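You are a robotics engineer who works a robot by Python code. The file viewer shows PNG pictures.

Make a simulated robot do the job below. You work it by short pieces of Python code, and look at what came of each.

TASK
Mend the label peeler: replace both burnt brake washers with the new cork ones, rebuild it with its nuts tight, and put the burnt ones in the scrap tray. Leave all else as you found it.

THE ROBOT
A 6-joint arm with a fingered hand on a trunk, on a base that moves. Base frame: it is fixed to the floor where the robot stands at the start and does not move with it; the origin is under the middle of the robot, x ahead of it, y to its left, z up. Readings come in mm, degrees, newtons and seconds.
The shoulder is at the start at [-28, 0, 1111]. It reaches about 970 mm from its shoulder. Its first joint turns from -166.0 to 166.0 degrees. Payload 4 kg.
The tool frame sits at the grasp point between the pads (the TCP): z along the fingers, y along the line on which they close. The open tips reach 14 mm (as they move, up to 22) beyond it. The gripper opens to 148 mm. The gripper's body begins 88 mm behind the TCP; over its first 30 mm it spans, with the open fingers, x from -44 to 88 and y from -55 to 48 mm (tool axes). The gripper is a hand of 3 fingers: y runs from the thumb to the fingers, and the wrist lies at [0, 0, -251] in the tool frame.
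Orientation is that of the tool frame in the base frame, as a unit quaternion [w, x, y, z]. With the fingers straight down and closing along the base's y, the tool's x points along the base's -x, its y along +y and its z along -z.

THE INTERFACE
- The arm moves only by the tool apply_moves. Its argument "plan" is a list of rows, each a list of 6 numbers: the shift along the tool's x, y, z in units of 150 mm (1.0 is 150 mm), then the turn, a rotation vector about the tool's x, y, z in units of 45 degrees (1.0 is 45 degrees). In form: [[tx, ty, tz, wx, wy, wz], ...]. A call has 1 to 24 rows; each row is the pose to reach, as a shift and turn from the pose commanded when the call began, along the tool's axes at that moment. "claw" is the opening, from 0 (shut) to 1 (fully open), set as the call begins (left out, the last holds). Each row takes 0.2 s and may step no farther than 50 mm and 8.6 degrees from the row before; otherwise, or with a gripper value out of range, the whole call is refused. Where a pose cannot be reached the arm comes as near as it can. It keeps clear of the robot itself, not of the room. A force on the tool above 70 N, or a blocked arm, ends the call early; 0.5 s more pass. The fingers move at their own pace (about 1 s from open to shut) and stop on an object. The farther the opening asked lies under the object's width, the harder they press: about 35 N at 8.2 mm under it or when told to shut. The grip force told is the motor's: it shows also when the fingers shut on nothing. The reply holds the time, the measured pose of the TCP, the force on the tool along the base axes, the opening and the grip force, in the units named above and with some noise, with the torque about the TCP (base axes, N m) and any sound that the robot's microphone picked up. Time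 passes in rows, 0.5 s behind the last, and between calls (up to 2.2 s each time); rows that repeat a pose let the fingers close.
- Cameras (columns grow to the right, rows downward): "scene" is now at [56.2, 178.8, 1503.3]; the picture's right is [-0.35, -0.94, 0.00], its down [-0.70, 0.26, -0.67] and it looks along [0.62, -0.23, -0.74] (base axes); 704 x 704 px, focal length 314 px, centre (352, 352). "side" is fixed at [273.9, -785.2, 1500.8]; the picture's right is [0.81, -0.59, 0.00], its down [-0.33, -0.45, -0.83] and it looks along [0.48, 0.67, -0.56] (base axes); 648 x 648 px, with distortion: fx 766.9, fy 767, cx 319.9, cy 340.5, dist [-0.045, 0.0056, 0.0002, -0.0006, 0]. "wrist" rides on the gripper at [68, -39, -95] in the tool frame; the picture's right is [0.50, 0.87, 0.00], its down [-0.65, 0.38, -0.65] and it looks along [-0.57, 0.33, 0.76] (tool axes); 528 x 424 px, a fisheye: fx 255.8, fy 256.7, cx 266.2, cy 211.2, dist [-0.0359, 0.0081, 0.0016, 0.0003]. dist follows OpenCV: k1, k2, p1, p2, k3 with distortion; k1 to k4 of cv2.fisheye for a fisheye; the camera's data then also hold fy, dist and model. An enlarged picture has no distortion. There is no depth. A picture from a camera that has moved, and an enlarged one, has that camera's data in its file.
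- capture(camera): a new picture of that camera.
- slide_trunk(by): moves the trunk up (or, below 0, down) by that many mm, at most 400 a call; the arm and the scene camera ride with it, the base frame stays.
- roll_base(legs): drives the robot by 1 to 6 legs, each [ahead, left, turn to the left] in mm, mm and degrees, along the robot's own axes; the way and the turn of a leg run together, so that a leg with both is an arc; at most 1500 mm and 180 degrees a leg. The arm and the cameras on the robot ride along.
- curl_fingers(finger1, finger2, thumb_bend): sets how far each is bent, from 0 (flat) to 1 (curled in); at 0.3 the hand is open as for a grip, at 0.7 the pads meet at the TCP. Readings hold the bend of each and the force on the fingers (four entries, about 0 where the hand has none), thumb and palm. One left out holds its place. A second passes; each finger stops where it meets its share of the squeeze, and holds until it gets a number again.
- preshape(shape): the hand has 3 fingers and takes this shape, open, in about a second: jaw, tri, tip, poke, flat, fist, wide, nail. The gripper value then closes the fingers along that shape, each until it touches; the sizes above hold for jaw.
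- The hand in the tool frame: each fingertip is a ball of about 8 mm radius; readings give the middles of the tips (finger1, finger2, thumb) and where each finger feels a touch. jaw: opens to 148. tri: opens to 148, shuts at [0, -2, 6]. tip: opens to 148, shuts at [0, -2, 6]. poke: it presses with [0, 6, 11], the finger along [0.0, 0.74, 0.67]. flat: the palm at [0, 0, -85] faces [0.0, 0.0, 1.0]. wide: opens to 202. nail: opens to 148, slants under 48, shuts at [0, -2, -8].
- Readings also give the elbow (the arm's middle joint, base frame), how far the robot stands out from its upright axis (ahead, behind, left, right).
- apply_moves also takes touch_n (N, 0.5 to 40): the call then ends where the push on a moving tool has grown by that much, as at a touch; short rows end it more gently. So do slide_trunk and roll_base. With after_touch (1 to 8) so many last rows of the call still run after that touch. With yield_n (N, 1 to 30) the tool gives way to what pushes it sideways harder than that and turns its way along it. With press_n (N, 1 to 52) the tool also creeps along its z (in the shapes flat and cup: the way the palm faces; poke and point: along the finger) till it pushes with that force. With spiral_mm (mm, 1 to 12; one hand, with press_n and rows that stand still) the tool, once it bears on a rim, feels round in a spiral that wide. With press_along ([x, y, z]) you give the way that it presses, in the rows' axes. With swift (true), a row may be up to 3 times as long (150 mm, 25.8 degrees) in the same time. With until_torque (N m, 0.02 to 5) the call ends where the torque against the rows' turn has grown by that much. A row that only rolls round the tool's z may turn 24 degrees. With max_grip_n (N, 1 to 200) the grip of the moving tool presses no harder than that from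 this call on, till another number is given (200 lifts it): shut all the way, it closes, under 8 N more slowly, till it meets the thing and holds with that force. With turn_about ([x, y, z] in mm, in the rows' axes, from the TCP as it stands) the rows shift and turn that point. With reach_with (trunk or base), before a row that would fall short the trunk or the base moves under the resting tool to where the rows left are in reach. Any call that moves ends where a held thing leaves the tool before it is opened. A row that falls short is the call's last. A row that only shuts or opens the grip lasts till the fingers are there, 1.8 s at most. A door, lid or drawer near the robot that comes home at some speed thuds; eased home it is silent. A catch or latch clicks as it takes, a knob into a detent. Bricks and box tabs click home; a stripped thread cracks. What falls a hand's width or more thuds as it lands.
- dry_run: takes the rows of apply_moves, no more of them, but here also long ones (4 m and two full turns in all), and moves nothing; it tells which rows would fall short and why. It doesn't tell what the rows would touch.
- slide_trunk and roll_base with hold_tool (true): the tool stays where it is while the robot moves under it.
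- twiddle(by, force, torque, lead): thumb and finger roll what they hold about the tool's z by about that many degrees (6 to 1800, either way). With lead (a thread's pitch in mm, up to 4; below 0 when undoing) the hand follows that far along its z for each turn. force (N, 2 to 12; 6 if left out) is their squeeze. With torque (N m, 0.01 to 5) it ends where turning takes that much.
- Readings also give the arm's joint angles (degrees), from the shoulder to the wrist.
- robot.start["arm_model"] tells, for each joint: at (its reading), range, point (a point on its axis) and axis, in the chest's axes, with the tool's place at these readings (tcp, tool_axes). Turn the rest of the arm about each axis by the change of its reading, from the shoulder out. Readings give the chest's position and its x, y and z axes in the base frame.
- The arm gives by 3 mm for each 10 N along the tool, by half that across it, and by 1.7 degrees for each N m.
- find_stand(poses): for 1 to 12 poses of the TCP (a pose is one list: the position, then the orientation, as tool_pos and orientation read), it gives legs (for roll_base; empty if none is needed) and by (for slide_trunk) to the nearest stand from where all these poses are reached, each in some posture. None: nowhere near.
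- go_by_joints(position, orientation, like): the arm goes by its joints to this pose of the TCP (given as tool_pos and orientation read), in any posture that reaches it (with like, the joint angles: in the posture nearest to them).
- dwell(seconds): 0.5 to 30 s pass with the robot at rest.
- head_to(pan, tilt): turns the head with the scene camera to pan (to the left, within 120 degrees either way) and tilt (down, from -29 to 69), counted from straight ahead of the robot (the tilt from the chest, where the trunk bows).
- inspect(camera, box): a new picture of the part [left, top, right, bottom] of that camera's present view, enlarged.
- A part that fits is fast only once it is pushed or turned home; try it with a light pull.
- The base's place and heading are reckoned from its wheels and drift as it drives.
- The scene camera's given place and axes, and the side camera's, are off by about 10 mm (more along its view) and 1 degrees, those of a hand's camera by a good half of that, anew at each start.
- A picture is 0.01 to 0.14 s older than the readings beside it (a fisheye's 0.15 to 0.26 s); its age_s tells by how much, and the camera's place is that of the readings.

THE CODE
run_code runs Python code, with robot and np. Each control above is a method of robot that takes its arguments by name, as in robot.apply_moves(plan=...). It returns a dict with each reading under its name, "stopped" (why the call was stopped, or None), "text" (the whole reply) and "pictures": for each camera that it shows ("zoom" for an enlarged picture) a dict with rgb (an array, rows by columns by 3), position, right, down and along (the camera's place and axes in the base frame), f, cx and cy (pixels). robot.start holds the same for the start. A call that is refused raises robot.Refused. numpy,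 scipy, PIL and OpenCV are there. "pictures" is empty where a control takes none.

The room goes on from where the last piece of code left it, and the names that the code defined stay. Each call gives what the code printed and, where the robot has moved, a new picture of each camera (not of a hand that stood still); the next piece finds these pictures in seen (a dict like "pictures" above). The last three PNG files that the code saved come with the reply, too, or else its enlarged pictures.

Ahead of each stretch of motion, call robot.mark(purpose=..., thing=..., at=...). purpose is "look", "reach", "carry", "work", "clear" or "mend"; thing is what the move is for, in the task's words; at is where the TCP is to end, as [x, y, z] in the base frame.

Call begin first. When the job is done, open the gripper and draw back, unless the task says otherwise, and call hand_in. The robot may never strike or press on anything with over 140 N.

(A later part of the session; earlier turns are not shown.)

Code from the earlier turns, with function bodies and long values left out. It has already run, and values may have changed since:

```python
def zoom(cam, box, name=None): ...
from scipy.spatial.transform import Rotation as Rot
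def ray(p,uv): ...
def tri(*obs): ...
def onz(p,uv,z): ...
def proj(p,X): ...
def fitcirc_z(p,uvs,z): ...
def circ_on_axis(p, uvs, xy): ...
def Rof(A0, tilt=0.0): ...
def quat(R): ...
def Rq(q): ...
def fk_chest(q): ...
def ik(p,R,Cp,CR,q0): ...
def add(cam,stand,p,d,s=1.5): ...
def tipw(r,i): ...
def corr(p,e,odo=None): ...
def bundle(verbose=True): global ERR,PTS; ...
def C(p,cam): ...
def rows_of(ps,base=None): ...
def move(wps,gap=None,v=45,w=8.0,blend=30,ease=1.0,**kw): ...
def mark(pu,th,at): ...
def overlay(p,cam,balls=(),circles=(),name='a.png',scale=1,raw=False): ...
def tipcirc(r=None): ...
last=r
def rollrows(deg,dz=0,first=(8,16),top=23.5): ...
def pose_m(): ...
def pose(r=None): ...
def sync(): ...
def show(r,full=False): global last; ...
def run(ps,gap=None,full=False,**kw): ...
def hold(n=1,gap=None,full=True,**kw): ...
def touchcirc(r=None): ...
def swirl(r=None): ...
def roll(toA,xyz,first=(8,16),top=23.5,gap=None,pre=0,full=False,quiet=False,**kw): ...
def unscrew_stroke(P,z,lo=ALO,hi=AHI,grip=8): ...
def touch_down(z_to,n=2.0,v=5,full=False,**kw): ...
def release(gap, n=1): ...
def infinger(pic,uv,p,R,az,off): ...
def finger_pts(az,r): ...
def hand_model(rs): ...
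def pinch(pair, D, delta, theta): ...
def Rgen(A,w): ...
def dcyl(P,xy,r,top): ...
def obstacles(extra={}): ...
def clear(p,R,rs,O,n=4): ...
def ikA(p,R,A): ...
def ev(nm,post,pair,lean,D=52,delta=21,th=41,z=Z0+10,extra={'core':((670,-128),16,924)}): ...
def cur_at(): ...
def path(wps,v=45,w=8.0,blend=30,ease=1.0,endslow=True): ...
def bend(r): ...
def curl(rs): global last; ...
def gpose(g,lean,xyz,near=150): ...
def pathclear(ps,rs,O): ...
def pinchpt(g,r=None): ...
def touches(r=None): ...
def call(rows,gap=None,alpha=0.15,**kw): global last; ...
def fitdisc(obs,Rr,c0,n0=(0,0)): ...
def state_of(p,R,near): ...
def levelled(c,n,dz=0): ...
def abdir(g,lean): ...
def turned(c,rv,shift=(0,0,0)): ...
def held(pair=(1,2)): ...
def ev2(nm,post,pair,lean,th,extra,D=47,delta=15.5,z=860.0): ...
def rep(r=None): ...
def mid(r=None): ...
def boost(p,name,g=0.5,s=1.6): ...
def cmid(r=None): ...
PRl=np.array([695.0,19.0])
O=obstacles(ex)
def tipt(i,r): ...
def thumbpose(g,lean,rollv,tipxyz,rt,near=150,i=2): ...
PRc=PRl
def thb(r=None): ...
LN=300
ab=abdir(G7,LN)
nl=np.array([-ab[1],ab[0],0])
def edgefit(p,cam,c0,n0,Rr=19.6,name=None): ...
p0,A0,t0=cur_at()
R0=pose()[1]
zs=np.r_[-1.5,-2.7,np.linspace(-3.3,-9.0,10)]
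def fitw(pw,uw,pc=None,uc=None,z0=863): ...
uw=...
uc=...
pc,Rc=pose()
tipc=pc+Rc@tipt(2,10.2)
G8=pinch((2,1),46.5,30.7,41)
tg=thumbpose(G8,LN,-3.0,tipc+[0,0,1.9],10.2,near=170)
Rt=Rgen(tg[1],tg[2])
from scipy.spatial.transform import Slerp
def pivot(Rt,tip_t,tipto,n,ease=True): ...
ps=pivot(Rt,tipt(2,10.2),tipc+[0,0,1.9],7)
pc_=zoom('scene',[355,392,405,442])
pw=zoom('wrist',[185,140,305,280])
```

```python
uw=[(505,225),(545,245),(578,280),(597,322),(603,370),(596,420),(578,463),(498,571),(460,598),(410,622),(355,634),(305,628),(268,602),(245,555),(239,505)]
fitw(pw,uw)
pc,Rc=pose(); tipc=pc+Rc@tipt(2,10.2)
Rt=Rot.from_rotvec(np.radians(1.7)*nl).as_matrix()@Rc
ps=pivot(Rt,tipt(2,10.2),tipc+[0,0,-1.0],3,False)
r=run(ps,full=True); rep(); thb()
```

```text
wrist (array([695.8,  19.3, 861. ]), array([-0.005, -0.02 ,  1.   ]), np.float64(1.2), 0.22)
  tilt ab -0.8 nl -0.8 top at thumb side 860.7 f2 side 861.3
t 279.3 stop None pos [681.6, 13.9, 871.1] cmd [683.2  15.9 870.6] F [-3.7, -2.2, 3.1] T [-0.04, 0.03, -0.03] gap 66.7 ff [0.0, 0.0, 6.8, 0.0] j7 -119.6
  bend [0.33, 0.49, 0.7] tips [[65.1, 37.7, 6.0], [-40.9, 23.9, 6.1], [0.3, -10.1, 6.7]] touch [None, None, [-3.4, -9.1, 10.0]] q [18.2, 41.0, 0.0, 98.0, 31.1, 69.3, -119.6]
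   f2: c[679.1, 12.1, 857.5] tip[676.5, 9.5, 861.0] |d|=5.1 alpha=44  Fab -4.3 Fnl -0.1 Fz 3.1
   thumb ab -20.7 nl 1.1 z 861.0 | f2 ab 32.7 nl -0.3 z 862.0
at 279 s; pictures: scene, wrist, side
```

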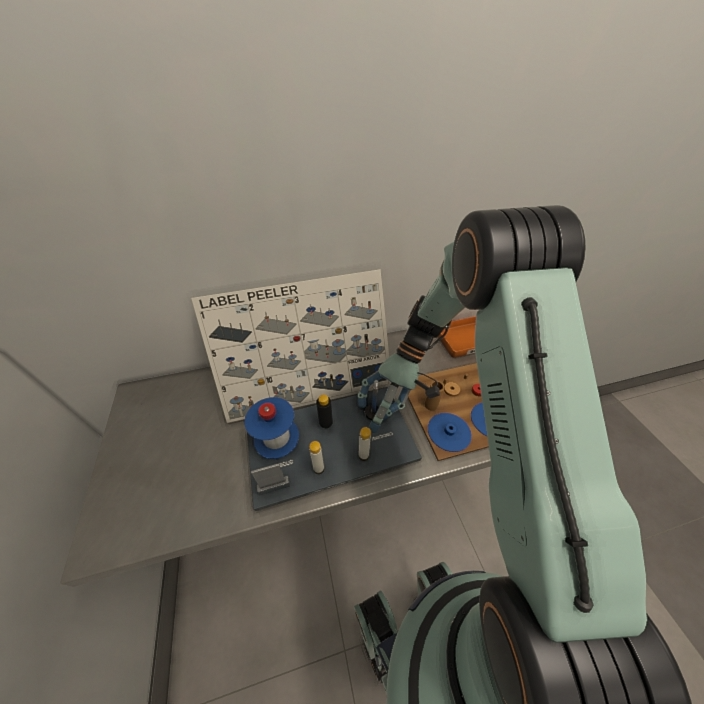

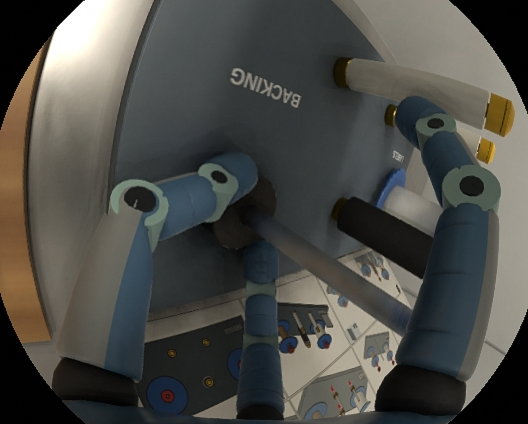

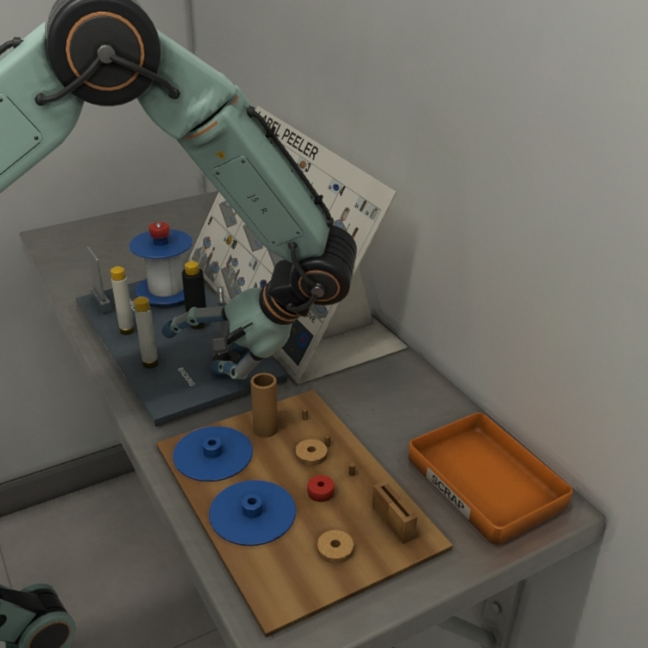

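```python
mark('reach','burnt brake washer (right spindle)',pose()[0])
curl([None,39.3,None]); rep(); thb()
```

```text
t 280.5 stop None pos [681.7, 14.6, 871.4] cmd [683.2  15.9 870.6] F [-2.2, -1.2, 3.5] T [-0.01, 0.05, -0.01] gap 67.0 ff [0.1, 4.0, 9.3, 0.0] j7 -119.5
  bend [0.33, 0.53, 0.7] tips [[65.1, 37.7, 6.0], [-34.9, 19.6, 6.1], [0.2, -10.6, 7.0]] touch [None, [-31.1, 15.1, 7.9], [-2.7, -10.5, 9.9]] q [18.2, 41.0, 0.0, 97.9, 31.2, 69.3, -119.5]
  r [75.2 40.  10.6]
   f1: c[711.7, 30.1, 860.5] tip[716.9, 32.5, 862.6] |d|=6.1 alpha=20 | f2: c[678.3, 11.6, 857.4] tip[676.5, 10.0, 860.8] |d|=4.2 alpha=55  Fab -2.5 Fnl 0.1 Fz 3.5
   thumb ab -20.5 nl 1.5 z 860.8 | f2 ab 25.8 nl 0.8 z 862.6
at 280 s; pictures: scene, wrist, side
```

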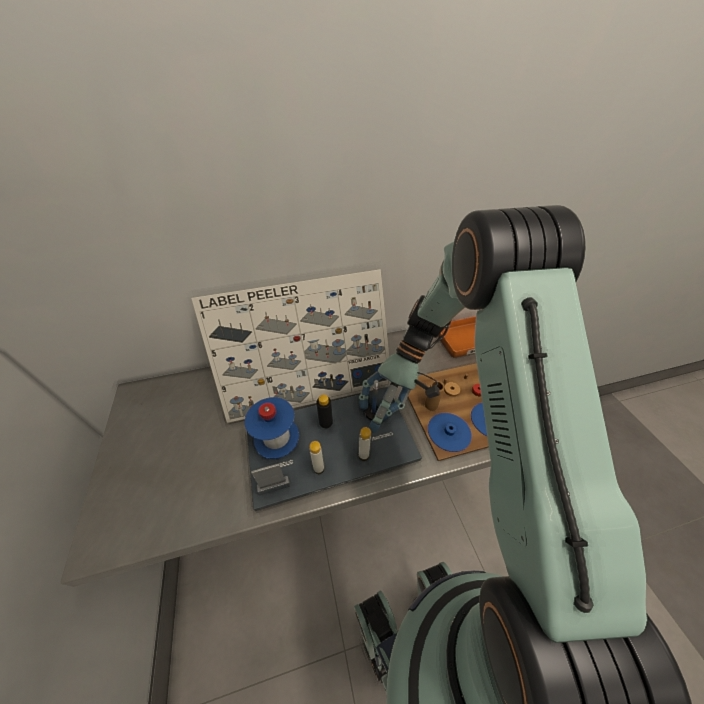

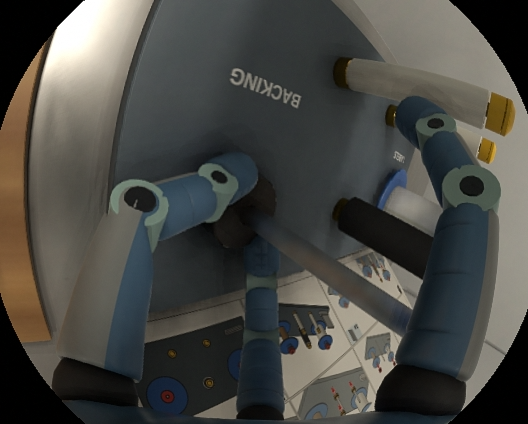

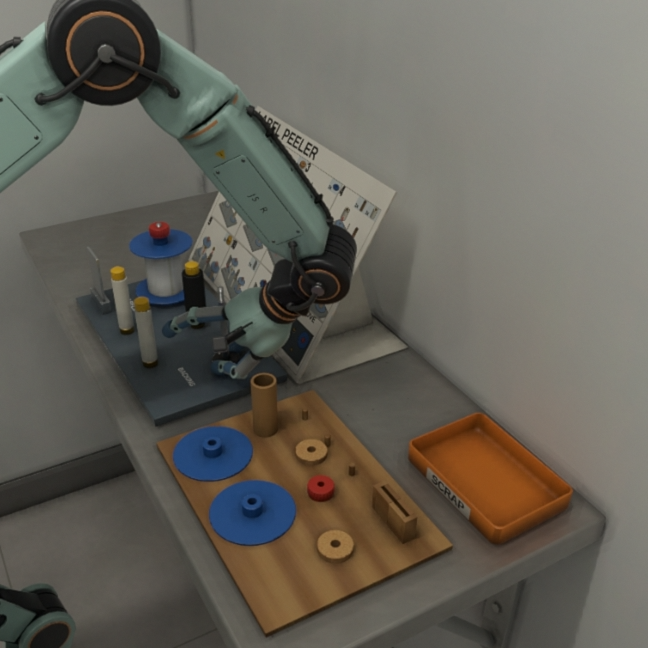

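```python
p0,R0=pose()
mark('work','burnt brake washer (right spindle)',p0+[0,0,17])
ps=[(p0+a*ab+[0,0,z]-0.6*nl,R0) for a,z in ((-2.6,1.5),(-2.6,9.5),(-2.4,18),(1.3,17.5))]
r=run(ps,full=True); rep(); thb()
pc_=zoom('scene',[355,386,405,436]); boost(pc_,'c.png',g=0.6,s=1)
pw=zoom('wrist',[185,140,305,280]); boost(pw,'a.png',g=0.7)
```

```text
t 282.0 stop stopped in row 4: the held thing left the tool; the commanded pose is now the measured one pos [681.2, 15.6, 888.8] cmd [681.2  15.6 888.8] F [-2.5, -2.0, 0.1] T [-0.05, 0.04, 0.0] gap 67.6 ff [0.0, 0.0, 2.7, 0.0] j7 -118.6
  bend [0.33, 0.54, 0.7] tips [[65.1, 37.7, 6.0], [-33.8, 18.8, 4.7], [0.1, -12.0, 7.5]] touch [None, None, [-2.7, -8.5, 7.9]] q [18.3, 38.9, 0.0, 98.4, 30.8, 70.7, -118.6]
   f2: c[678.9, 13.1, 877.4] tip[675.5, 10.1, 877.0] |d|=4.6 alpha=-5  Fab -3.2 Fnl -0.5 Fz 0.1
   thumb ab -21.3 nl 2.0 z 877.0 | f2 ab 24.4 nl 1.1 z 881.0
at 282 s; pictures: scene, wrist, side, c.png, a.png
```

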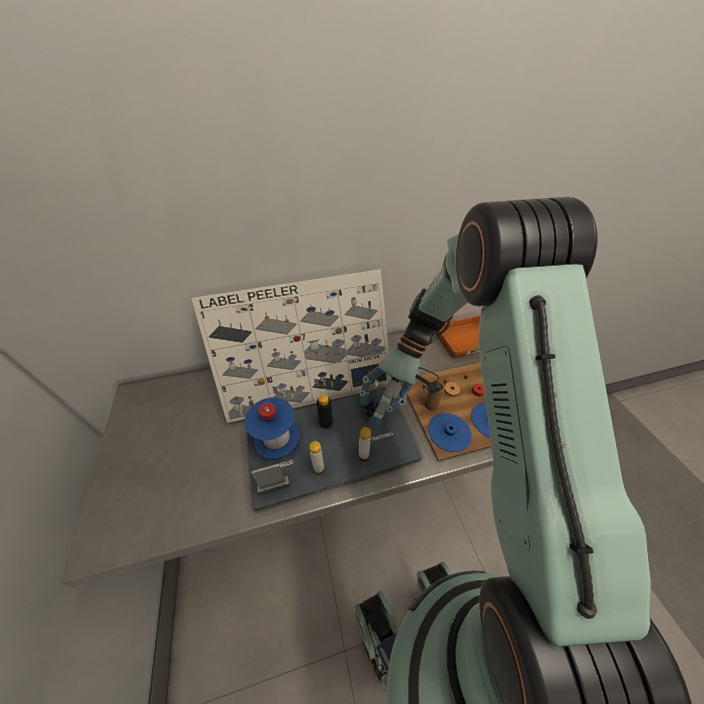

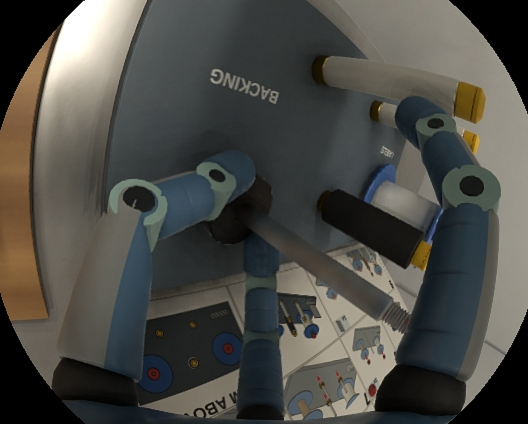

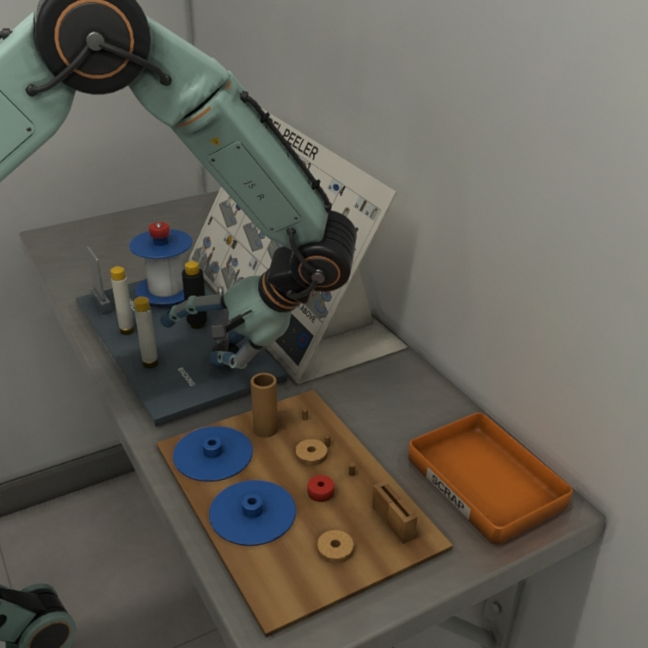

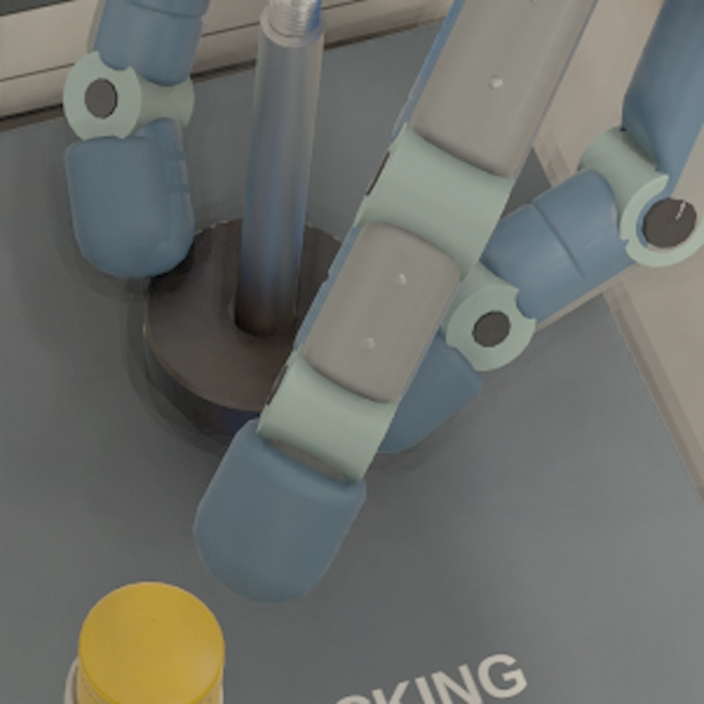

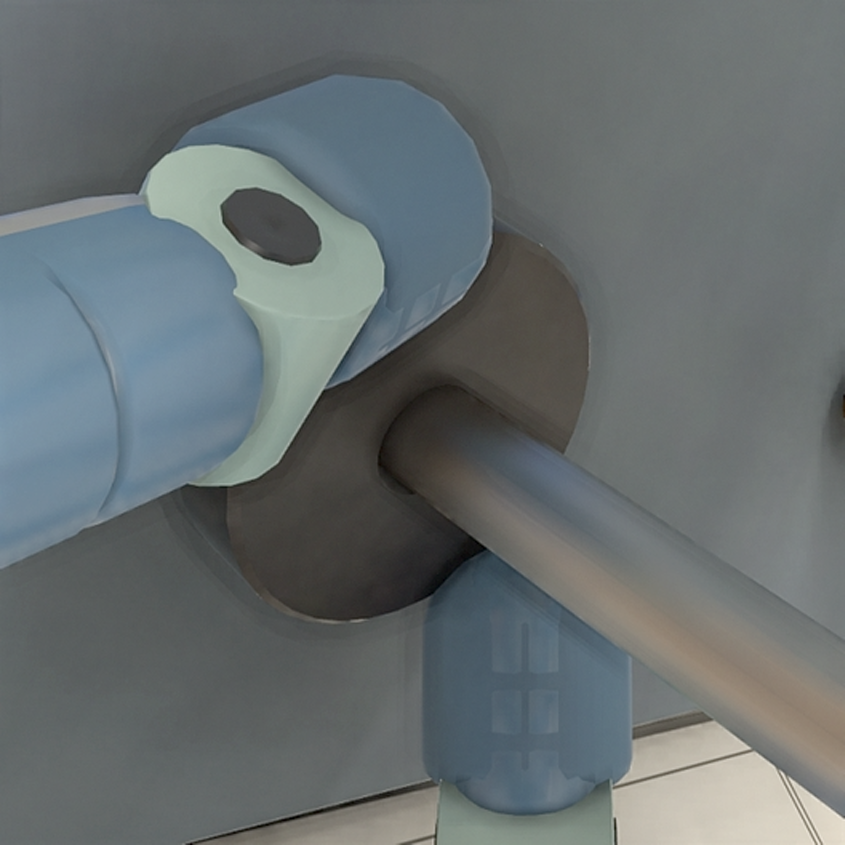

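```python
uw=[(495,230),(530,241),(562,268),(582,305),(589,350),(584,400),(566,450),(425,598),(390,614),(350,622),(305,618),(268,600),(240,567),(228,525),(228,490)]
c_,n_=fitw(pw,uw,z0=876)
```

```text
wrist (array([696.1,  20.7, 875.5]), array([0.058, 0.007, 0.998]), np.float64(3.4), 0.08)
  tilt ab 3.1 nl -1.3 top at thumb side 876.5 f2 side 874.5
at 282 s; pictures: none, as the robot has not moved
```

```python
p0,R0=pose()
r=run([(p0+2.6*ab+[0,0,-0.8],R0),(p0+2.8*ab+[0,0,-1.8],R0)],full=False); rep(); thb()
curl([None,46,None]); rep(); thb()
p0,R0=pose()
r=run([(p0+[0,0,z],R0) for z in np.linspace(-0.8,-5.6,9)],full=True); rep(); thb()
pc_=zoom('scene',[355,386,405,436]); boost(pc_,'c.png',g=0.6,s=1)
pw=zoom('wrist',[185,140,305,280]); boost(pw,'a.png',g=0.7)
```

```text
t 282.9 stop None pos [681.3, 15.7, 887.5] cmd [683.6  17.  887. ] F [-5.1, -3.4, 1.5] T [-0.06, 0.07, 0.01] gap 68.2 ff [0.1, 0.0, 6.4, 0.0] j7 -118.4
   f2: c[679.1, 12.7, 875.1] tip[675.6, 10.2, 875.8] |d|=4.4 alpha=9  Fab -6.1 Fnl -0.4 Fz 1.5
   thumb ab -21.2 nl 2.1 z 875.8 | f2 ab 27.6 nl 3.3 z 878.3
t 283.8 stop None pos [681.3, 15.7, 887.5] cmd [683.6  17.  887. ] F [-5.5, -3.4, 0.9] T [-0.07, 0.05, 0.0] gap 68.2 ff [0.0, 0.0, 6.4, 0.0] j7 -118.4
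  bend [0.33, 0.49, 0.69] tips [[65.1, 37.7, 6.0], [-40.1, 23.8, 5.8], [0.1, -12.0, 7.5]] touch [None, None, [-3.6, -10.5, 8.4]] q [18.1, 39.2, 0.0, 98.1, 30.8, 70.7, -118.4]
  r [75.2 46.6 12. ]
   f2: c[679.1, 11.8, 874.3] tip[675.6, 10.2, 875.8] |d|=4.1 alpha=21  Fab -6.5 Fnl -0.2 Fz 0.9
   thumb ab -21.2 nl 2.1 z 875.8 | f2 ab 32.6 nl 1.6 z 878.8
t 285.9 stop None pos [682.0, 15.5, 881.9] cmd [683.6  17.  881.4] F [-7.4, -4.2, 1.4] T [-0.07, 0.11, -0.02] gap 68.3 ff [0.0, 0.0, 8.3, 0.0] j7 -118.6
  bend [0.33, 0.49, 0.69] tips [[65.1, 37.7, 6.0], [-40.1, 23.8, 5.8], [-0.4, -13.6, 7.9]] touch [None, None, [-2.5, -10.1, 8.7]] q [18.0, 39.9, 0.0, 97.8, 30.9, 70.3, -118.6]
   f2: c[678.8, 12.1, 869.2] tip[676.2, 8.9, 868.8] |d|=4.1 alpha=-6  Fab -8.5 Fnl 0.1 Fz 1.4
   thumb ab -21.3 nl 0.6 z 868.8 | f2 ab 33.1 nl 1.1 z 873.1
at 286 s; pictures: scene, wrist, side, c.png, a.png
```

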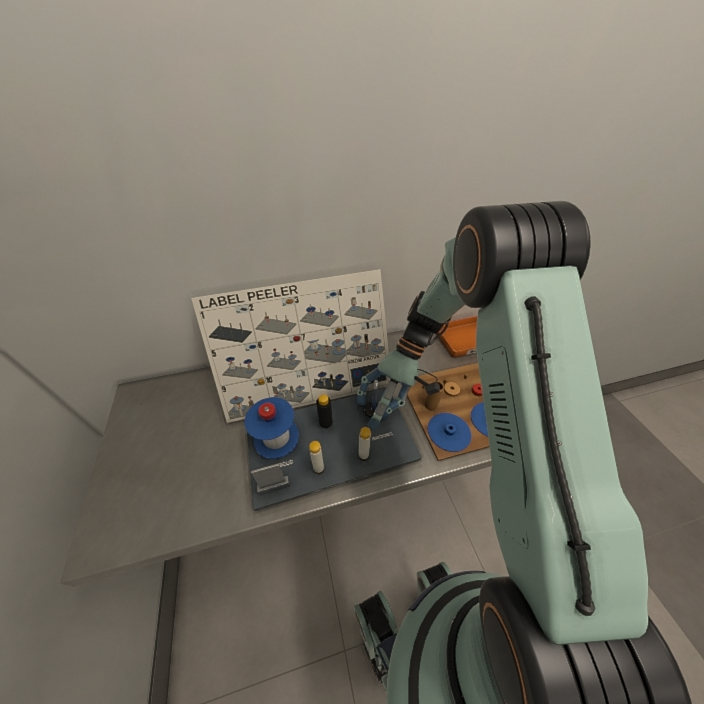

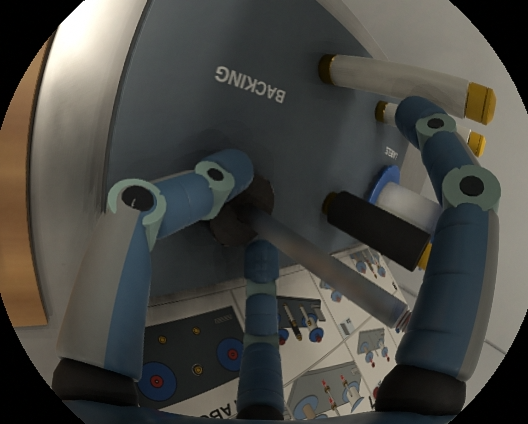

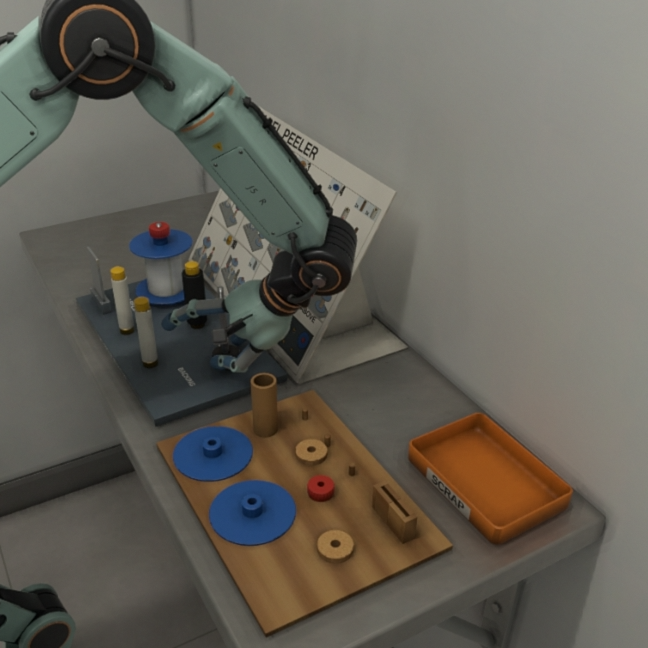

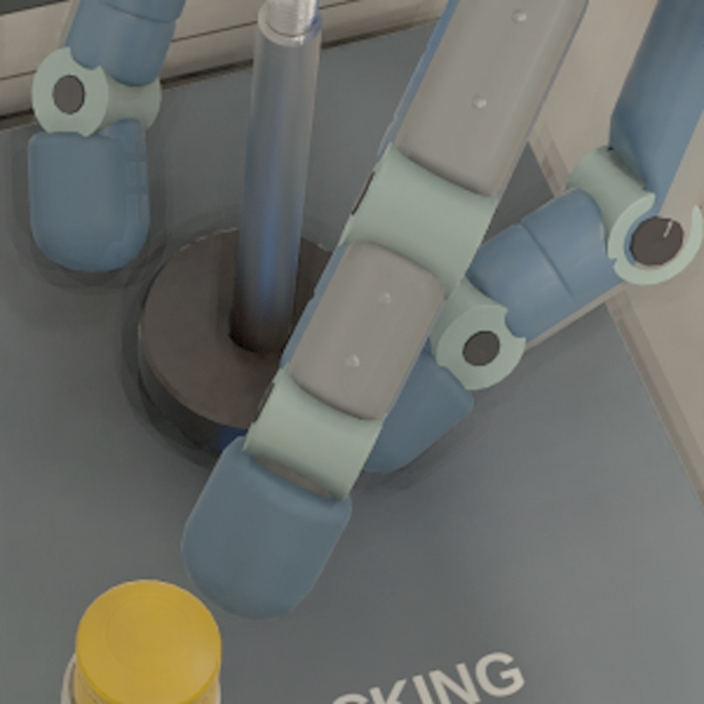

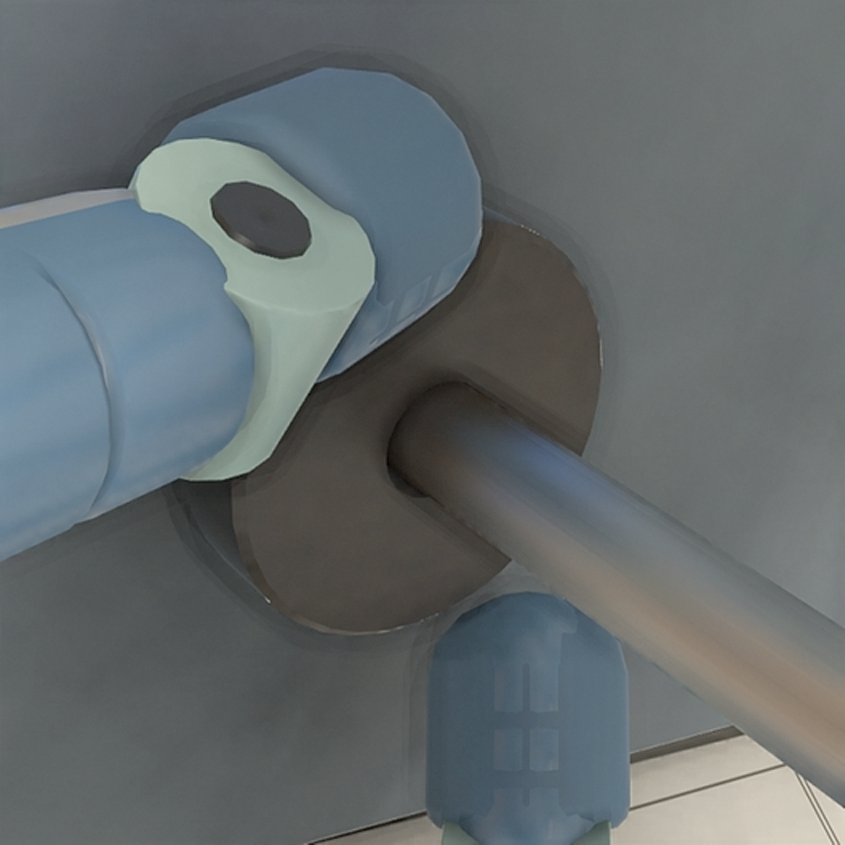

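```python
uw=[(487,220),(530,230),(566,256),(590,295),(601,345),(598,400),(584,452),(508,563),(470,595),(420,622),(365,634),(310,628),(270,602),(243,560),(232,515),(233,485)]
c_,n_=fitw(pw,uw,z0=872)
```

```text
wrist (array([696.8,  21. , 872.1]), array([-0.007, -0.009,  1.   ]), np.float64(0.6), 0.06)
  tilt ab -0.6 nl -0.2 top at thumb side 871.9 f2 side 872.3
at 286 s; pictures: none, as the robot has not moved
```

```python
pc,Rc=pose(); tt=np.array([0,-12.5,7.6]); tipc=pc+Rc@tt
Rt=Rot.from_rotvec(np.radians(4.5)*nl).as_matrix()@Rc
ps=pivot(Rt,tt,tipc+[0,0,-3.6]-0.8*ab,7,False)
off=pose_m()[0]-pc
print(clear(ps[-1][0]+off,Rt,[75,46,12],O,4))
r=run(ps,full=True); rep(); thb()
pw=zoom('wrist',[185,140,305,280]); boost(pw,'a.png',g=0.7)
```

```text
[(6.3, 'f2', 'post'), (6.5, 'palm', 'post'), (10.5, 'f0', 'post'), (16.7, 'f1', 'post')]
t 287.6 stop None pos [682.5, 16.5, 876.6] cmd [683.7  17.1 877.1] F [-6.9, -3.0, 3.4] T [-0.07, 0.13, 0.0] gap 68.3 ff [0.0, 0.0, 7.5, 0.1] j7 -113.1
  bend [0.33, 0.49, 0.69] tips [[65.1, 37.7, 6.0], [-40.1, 23.8, 5.8], [-0.4, -13.6, 7.9]] touch [None, None, [-2.4, -10.0, 7.9]] q [16.8, 41.6, 0.0, 95.0, 27.9, 72.4, -113.1]
   f2: c[678.7, 12.3, 864.9] tip[675.8, 9.4, 864.3] |d|=4.1 alpha=-8  Fab -7.5 Fnl 0.9 Fz 3.4
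   thumb ab -21.4 nl 1.3 z 864.3 | f2 ab 33.2 nl 1.8 z 864.1
at 288 s; pictures: scene, wrist, side, a.png
```

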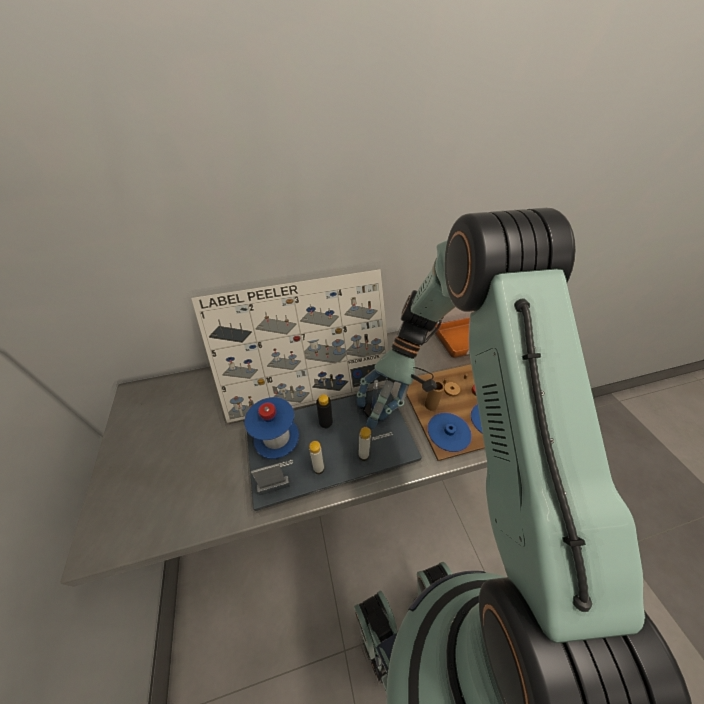

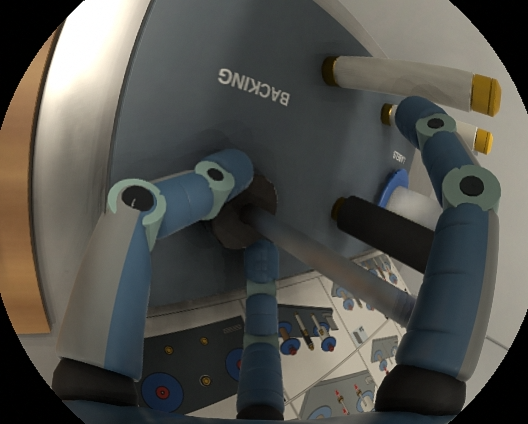

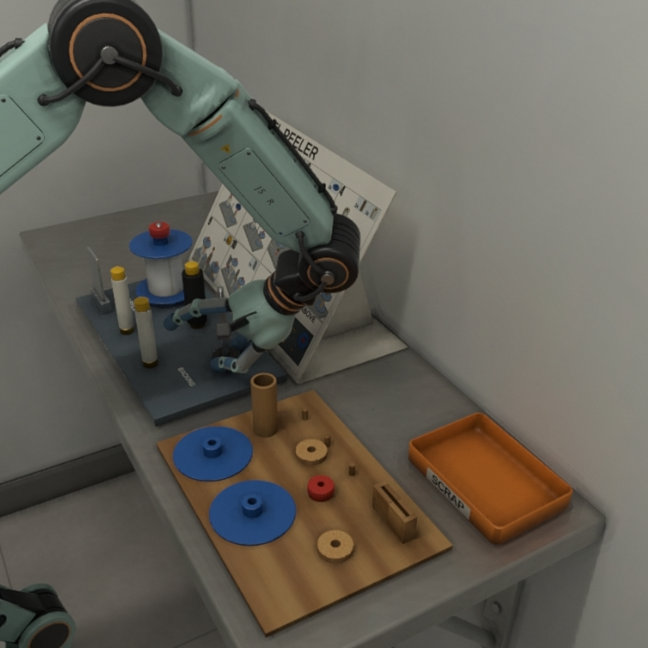

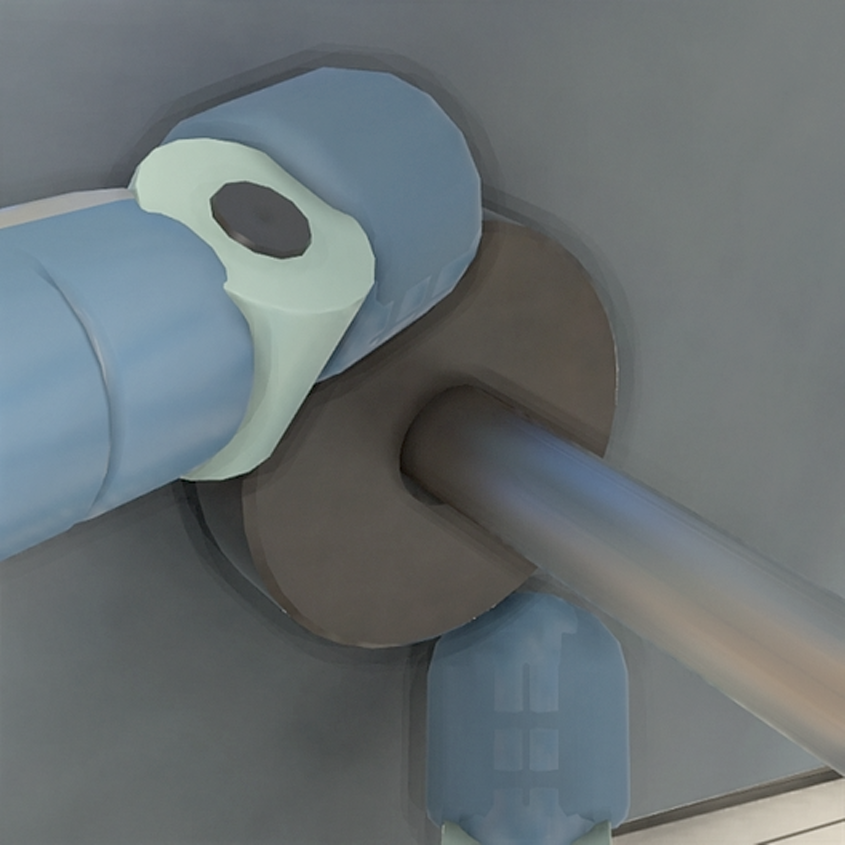

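```python
uw=[(487,222),(535,229),(575,256),(603,297),(617,350),(615,405),(604,455),(535,570),(490,610),(440,635),(380,647),(325,638),(283,608),(256,565),(243,515),(244,482)]
c_,n_=fitw(pw,uw,z0=868)
```

```text
wrist (array([696.4,  19.2, 867.8]), array([0.011, 0.003, 1.   ]), np.float64(0.7), 0.07)
  tilt ab 0.6 nl -0.2 top at thumb side 868.0 f2 side 867.6
at 288 s; pictures: none, as the robot has not moved
```

```python
pc,Rc=pose(); tipc=pc+Rc@tt
Rt=Rot.from_rotvec(np.radians(1.7)*nl).as_matrix()@Rc
r=run(pivot(Rt,tt,tipc+[0,0,0.4]-2.0*ab-0.8*nl,2,False)); rep(); thb()
mark('reach','burnt brake washer (right spindle)',pose()[0])
curl([None,38.5,None]); rep(); thb()
pw=zoom('wrist',[185,140,305,280]); boost(pw,'a.png',g=0.7)
```

```text
t 288.1 stop None pos [682.0, 16.1, 876.3] cmd [682.7  15.5 877.3] F [-3.5, -2.6, 1.1] T [-0.04, 0.04, 0.03] gap 67.9 ff [0.0, 0.0, 4.2, 0.1] j7 -111.6
   f2: c[679.4, 12.0, 865.9] tip[674.7, 10.2, 864.7] |d|=5.2 alpha=-13  Fab -4.3 Fnl -0.5 Fz 1.1
   thumb ab -22.0 nl 2.5 z 864.7 | f2 ab 32.2 nl 1.6 z 862.8
t 289.1 stop None pos [682.3, 16.2, 876.1] cmd [682.7  15.5 877.3] F [-3.3, -1.5, -0.2] T [-0.02, 0.08, 0.01] gap 67.9 ff [0.0, 2.7, 5.7, 0.0] j7 -111.5
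  bend [0.33, 0.53, 0.69] tips [[65.1, 37.7, 6.0], [-33.2, 20.4, 6.4], [0.3, -12.4, 8.4]] touch [None, [-28.7, 16.3, 7.1], [-2.3, -10.8, 7.4]] q [16.4, 41.8, 0.0, 94.5, 27.0, 72.9, -111.5]
  r [75.2 39.  12.4]
   f1: c[709.6, 31.8, 863.9] tip[715.1, 34.6, 864.0] |d|=6.2 alpha=1 | f2: c[678.1, 10.9, 864.7] tip[675.0, 10.3, 864.5] |d|=3.2 alpha=-4  Fab -3.6 Fnl 0.4 Fz -0.2
   thumb ab -21.7 nl 2.5 z 864.5 | f2 ab 25.2 nl 3.4 z 864.0
at 289 s; pictures: scene, wrist, side, a.png
```

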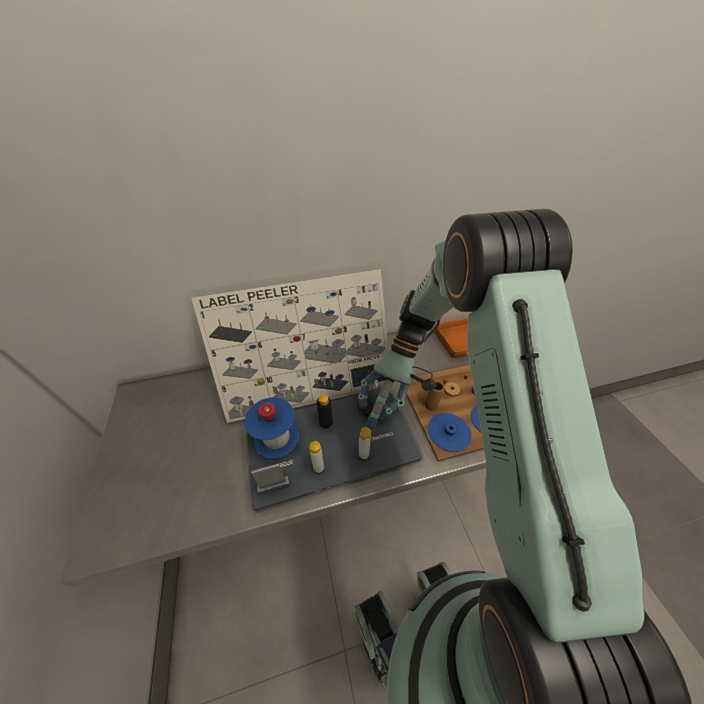

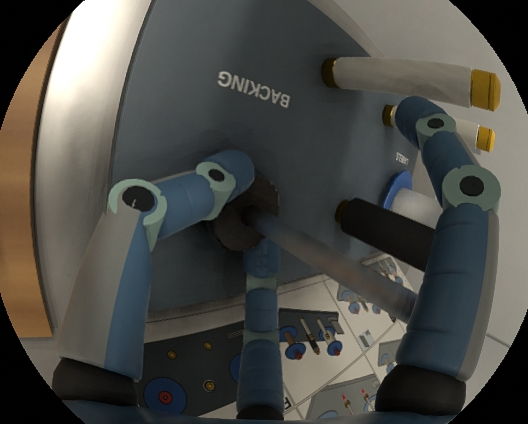

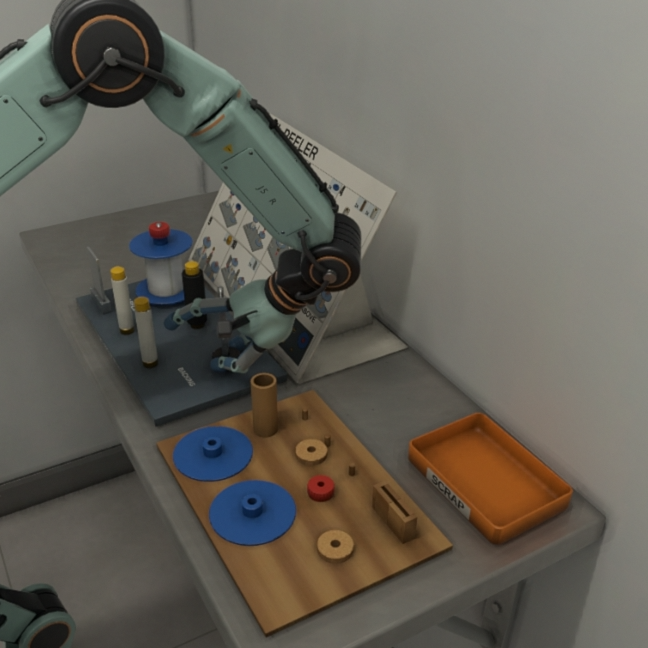

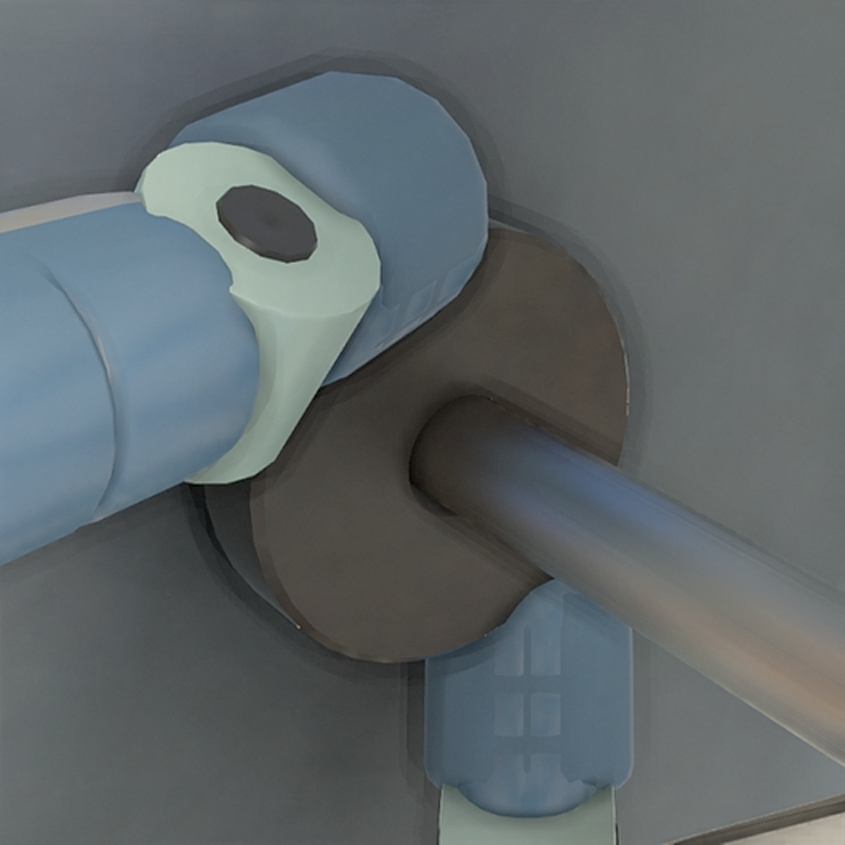

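```python
p0,A0,t0=cur_at()
mark('work','burnt brake washer (right spindle)',p0+[0,0,135])
r=move([(p0-2.4*ab+[0,0,2],A0,t0),(p0-2.4*ab+[0,0,40],A0,t0)],v=8,blend=2,full=True); rep(); thb()
pw=zoom('wrist',[185,140,305,280]); boost(pw,'a.png',g=0.7)
```

```text
t 291.0 stop None pos [680.7, 14.4, 916.3] cmd [680.6  14.3 917.1] F [-1.1, 0.3, -0.2] T [0.0, 0.01, -0.02] gap 67.0 ff [0.1, 1.9, 1.9, 0.0] j7 -110.2
  bend [0.33, 0.52, 0.7] tips [[65.1, 37.7, 6.0], [-37.0, 19.9, 5.6], [0.1, -11.0, 7.0]] touch [None, [-32.6, 15.4, 7.5], [-3.8, -7.8, 7.1]] q [16.8, 37.3, 0.0, 95.4, 26.5, 76.2, -110.2]
   f1: c[711.0, 29.2, 901.5] tip[717.0, 31.7, 902.8] |d|=6.6 alpha=11 | f2: c[678.9, 11.4, 905.7] tip[674.5, 8.9, 906.2] |d|=5.1 alpha=6  Fab -0.8 Fnl 0.8 Fz -0.2
   thumb ab -22.8 nl 1.5 z 906.2 | f2 ab 25.4 nl -0.0 z 902.8
at 291 s; pictures: scene, wrist, side, a.png
```

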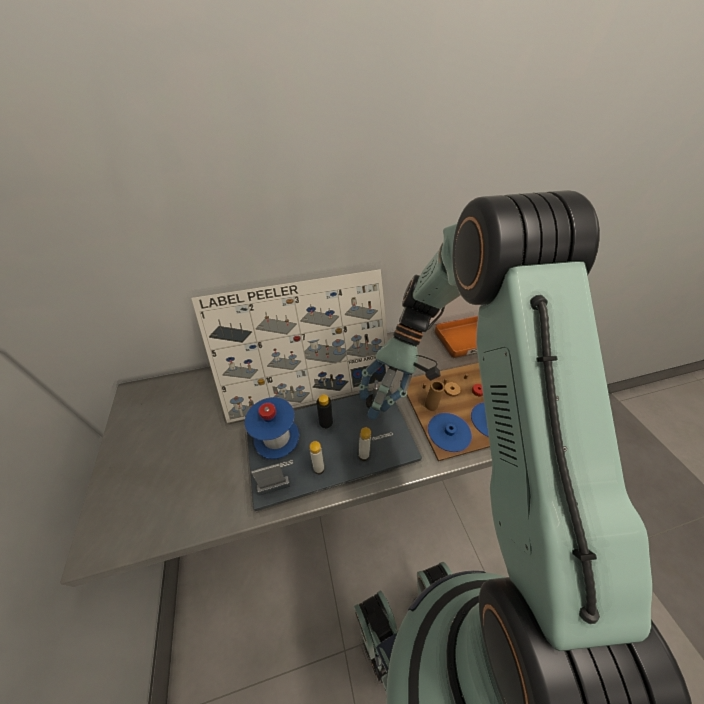

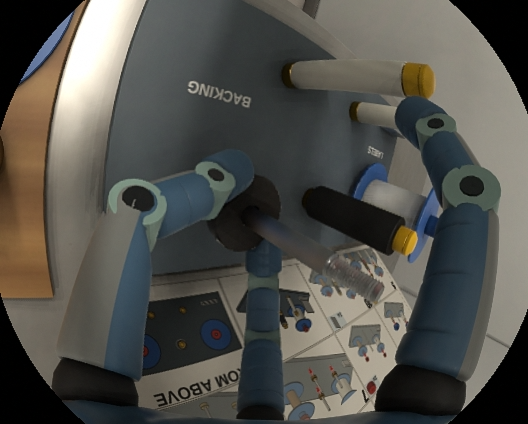

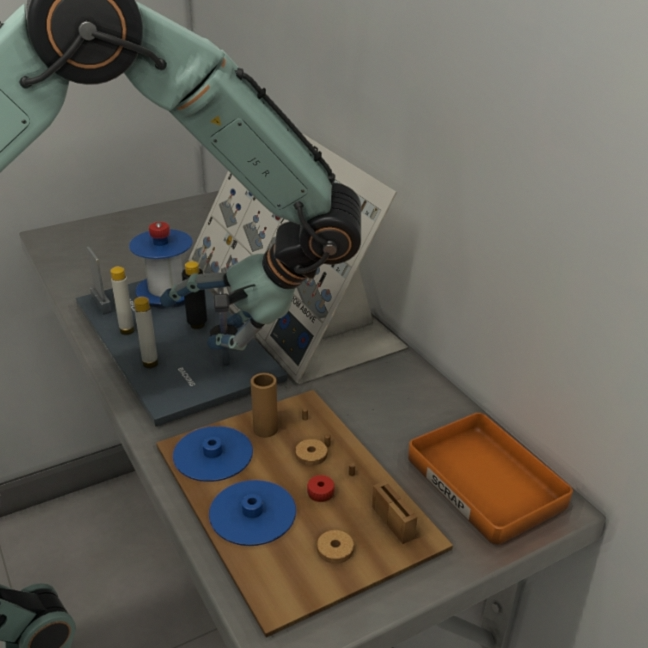

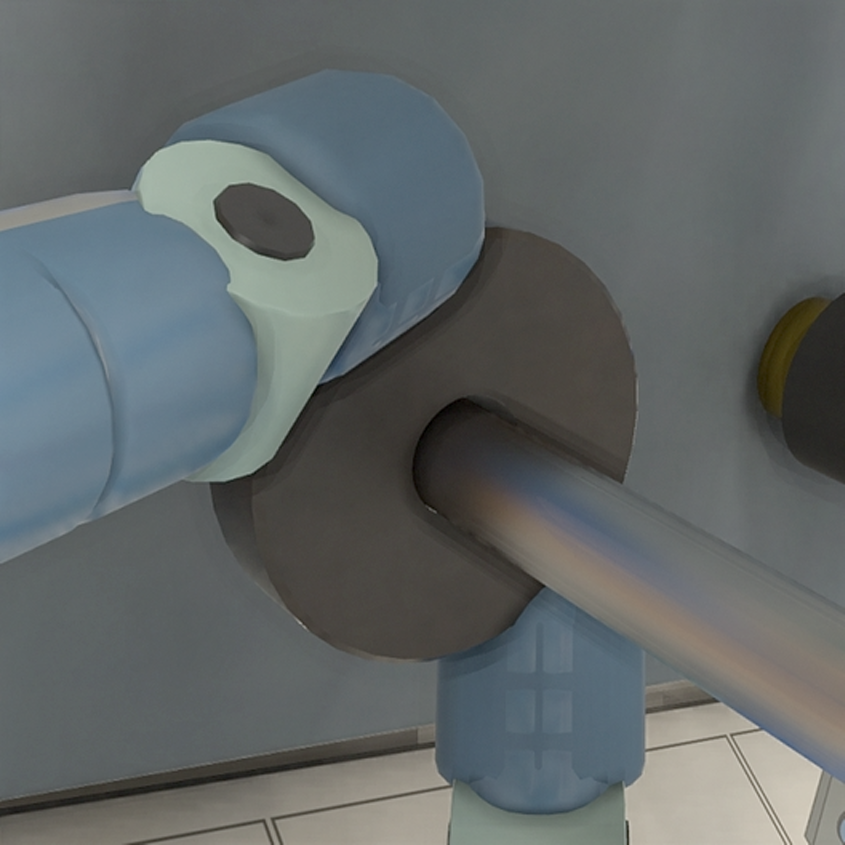

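```python
ps_=zoom('side',[270,320,620,620],'a.png'); q=C(ps_,'side'); print(ps_['rgb'].shape)
full=robot.capture(camera='side')['pictures']['side']; qf=C(full,'side')
for nm,uv,z in (('board BR',(313,391),840.8),('board far',(452,546),840.8),('board near',(268,633),840.8),('stand1',(306,380),835.3),('stand2',(408,347),835.3),('tray1',(410,445),857),('tray2',(478,413),857),('tray3',(571,492),857),('tray4',(498,530),857),('bench corner',(605,520),835.3),('wall',(408,345),835.3)):
    print(nm,onz(qf,uv,z).round(0))
for P in ((790,-165),(795,-200),(780,-215)):
    print(P,proj(qf,np.array([[*P,835.3]])).round(0))
```

```text
(648, 648, 3)
board BR [769. -95. 841.]
board far [ 735. -412.  841.]
board near [ 510. -388.  841.]
stand1 [779. -62. 835.]
stand2 [955. -83. 835.]
tray1 [ 793. -271.  857.]
tray2 [ 909. -275.  857.]
tray3 [ 894. -442.  857.]
tray4 [ 781. -434.  857.]
bench corner [ 912. -484.  835.]
wall [959. -78. 835.]
(790, -165) [[355. 415.]]
(795, -200) [[374. 427.]]
(780, -215) [[373. 438.]]
at 291 s; pictures: a.png
```

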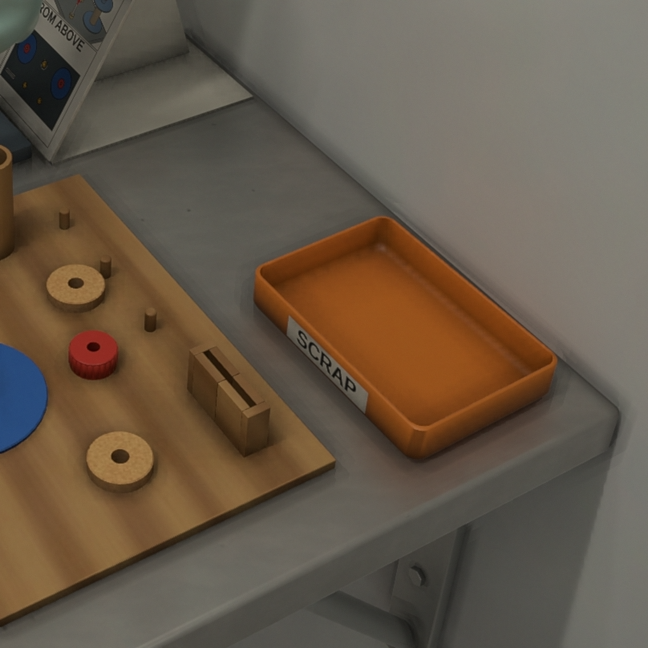

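```python
p0,A0,t0=cur_at()
r=move([(p0+[0,0,90]-0.3*ab,A0,t0)],v=11,full=True); rep(); thb()
pw=zoom('wrist',[185,140,305,280]); boost(pw,'a.png',g=0.7)
p0,A0,t0=cur_at(); pc,Rc=pose()
wc=np.r_[PRc,(tipw(last,1)[2]+tipw(last,2)[2])/2]; wt=Rc.T@(wc-pc); print(wt,A0,t0)
BW={'R':np.array([815.,-205.])}
Af=A0-38; Rf=Rgen(Af,t0); pf=np.r_[BW['R'],838+10.8]-Rf@wt
wps=[((p0*0.55+pf*0.45)*[1,1,0]+[0,0,p0[2]+3],A0-18,t0),(pf+[0,0,50],Af,t0),(pf+[0,0,6],Af,t0)]
ps=path(wps,v=40,w=7,blend=45)
ex={'core':((670,-128.4),16,923.5),'post':(PRl,5,980),'pg1':((725,-138),6,863),'pg2':((719,-198),6,863),'pg3':((713,-257),6,863),'slot':((703,-345),40,880)}
for k,s in enumerate(np.linspace(0,1,6)): ex['tr%d'%k]=((793+116*s,-271-4*s),8,861)
O=obstacles(ex); print(len(ps),pathclear(ps,[75,40,11],O),clear(pf,Rf,[75,40,11],O,4))
print(robot.dry_run(plan=rows_of(ps))['text'])
```

```text
t 293.5 stop None pos [681.1, 14.5, 1007.2] cmd [ 680.5   14.2 1007.1] F [1.2, 0.1, 0.0] T [0.02, -0.02, 0.03] gap 67.8 ff [0.0, 2.1, 2.0, 0.0] j7 -105.9
  bend [0.33, 0.52, 0.7] tips [[65.1, 37.7, 6.0], [-34.9, 21.1, 6.2], [-0.2, -11.9, 8.2]] touch [None, [-30.2, 16.2, 6.9], [-2.5, -9.6, 6.9]] q [17.2, 28.5, 0.0, 93.9, 25.6, 85.5, -105.9]
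   f1: c[709.8, 29.8, 994.4] tip[715.7, 33.3, 994.8] |d|=6.9 alpha=3 | f2: c[677.7, 9.9, 996.5] tip[674.5, 8.9, 995.7] |d|=3.4 alpha=-13  Fab 1.1 Fnl -0.5 Fz 0.0
   thumb ab -22.9 nl 1.5 z 995.7 | f2 ab 25.1 nl 2.0 z 994.8
[-18.11750295   3.32918674   5.95571143] 167.44467930558054 [-27.46636901  30.58297727]
10 (17.4, 'f1', 'post', 0) [(19.9, 'f1', 'tr3'), (20.0, 'f2', 'tr0'), (21.5, 'f1', 'tr2'), (30.4, 'f1', 'tr4')]
every row is in reach
fingertips at the last pose, as now bent (base frame): [[788.0, -139.0, 911.0], [840.0, -207.0, 854.0], [793.0, -200.0, 855.0]]
at 293 s; pictures: scene, wrist, side, a.png
```

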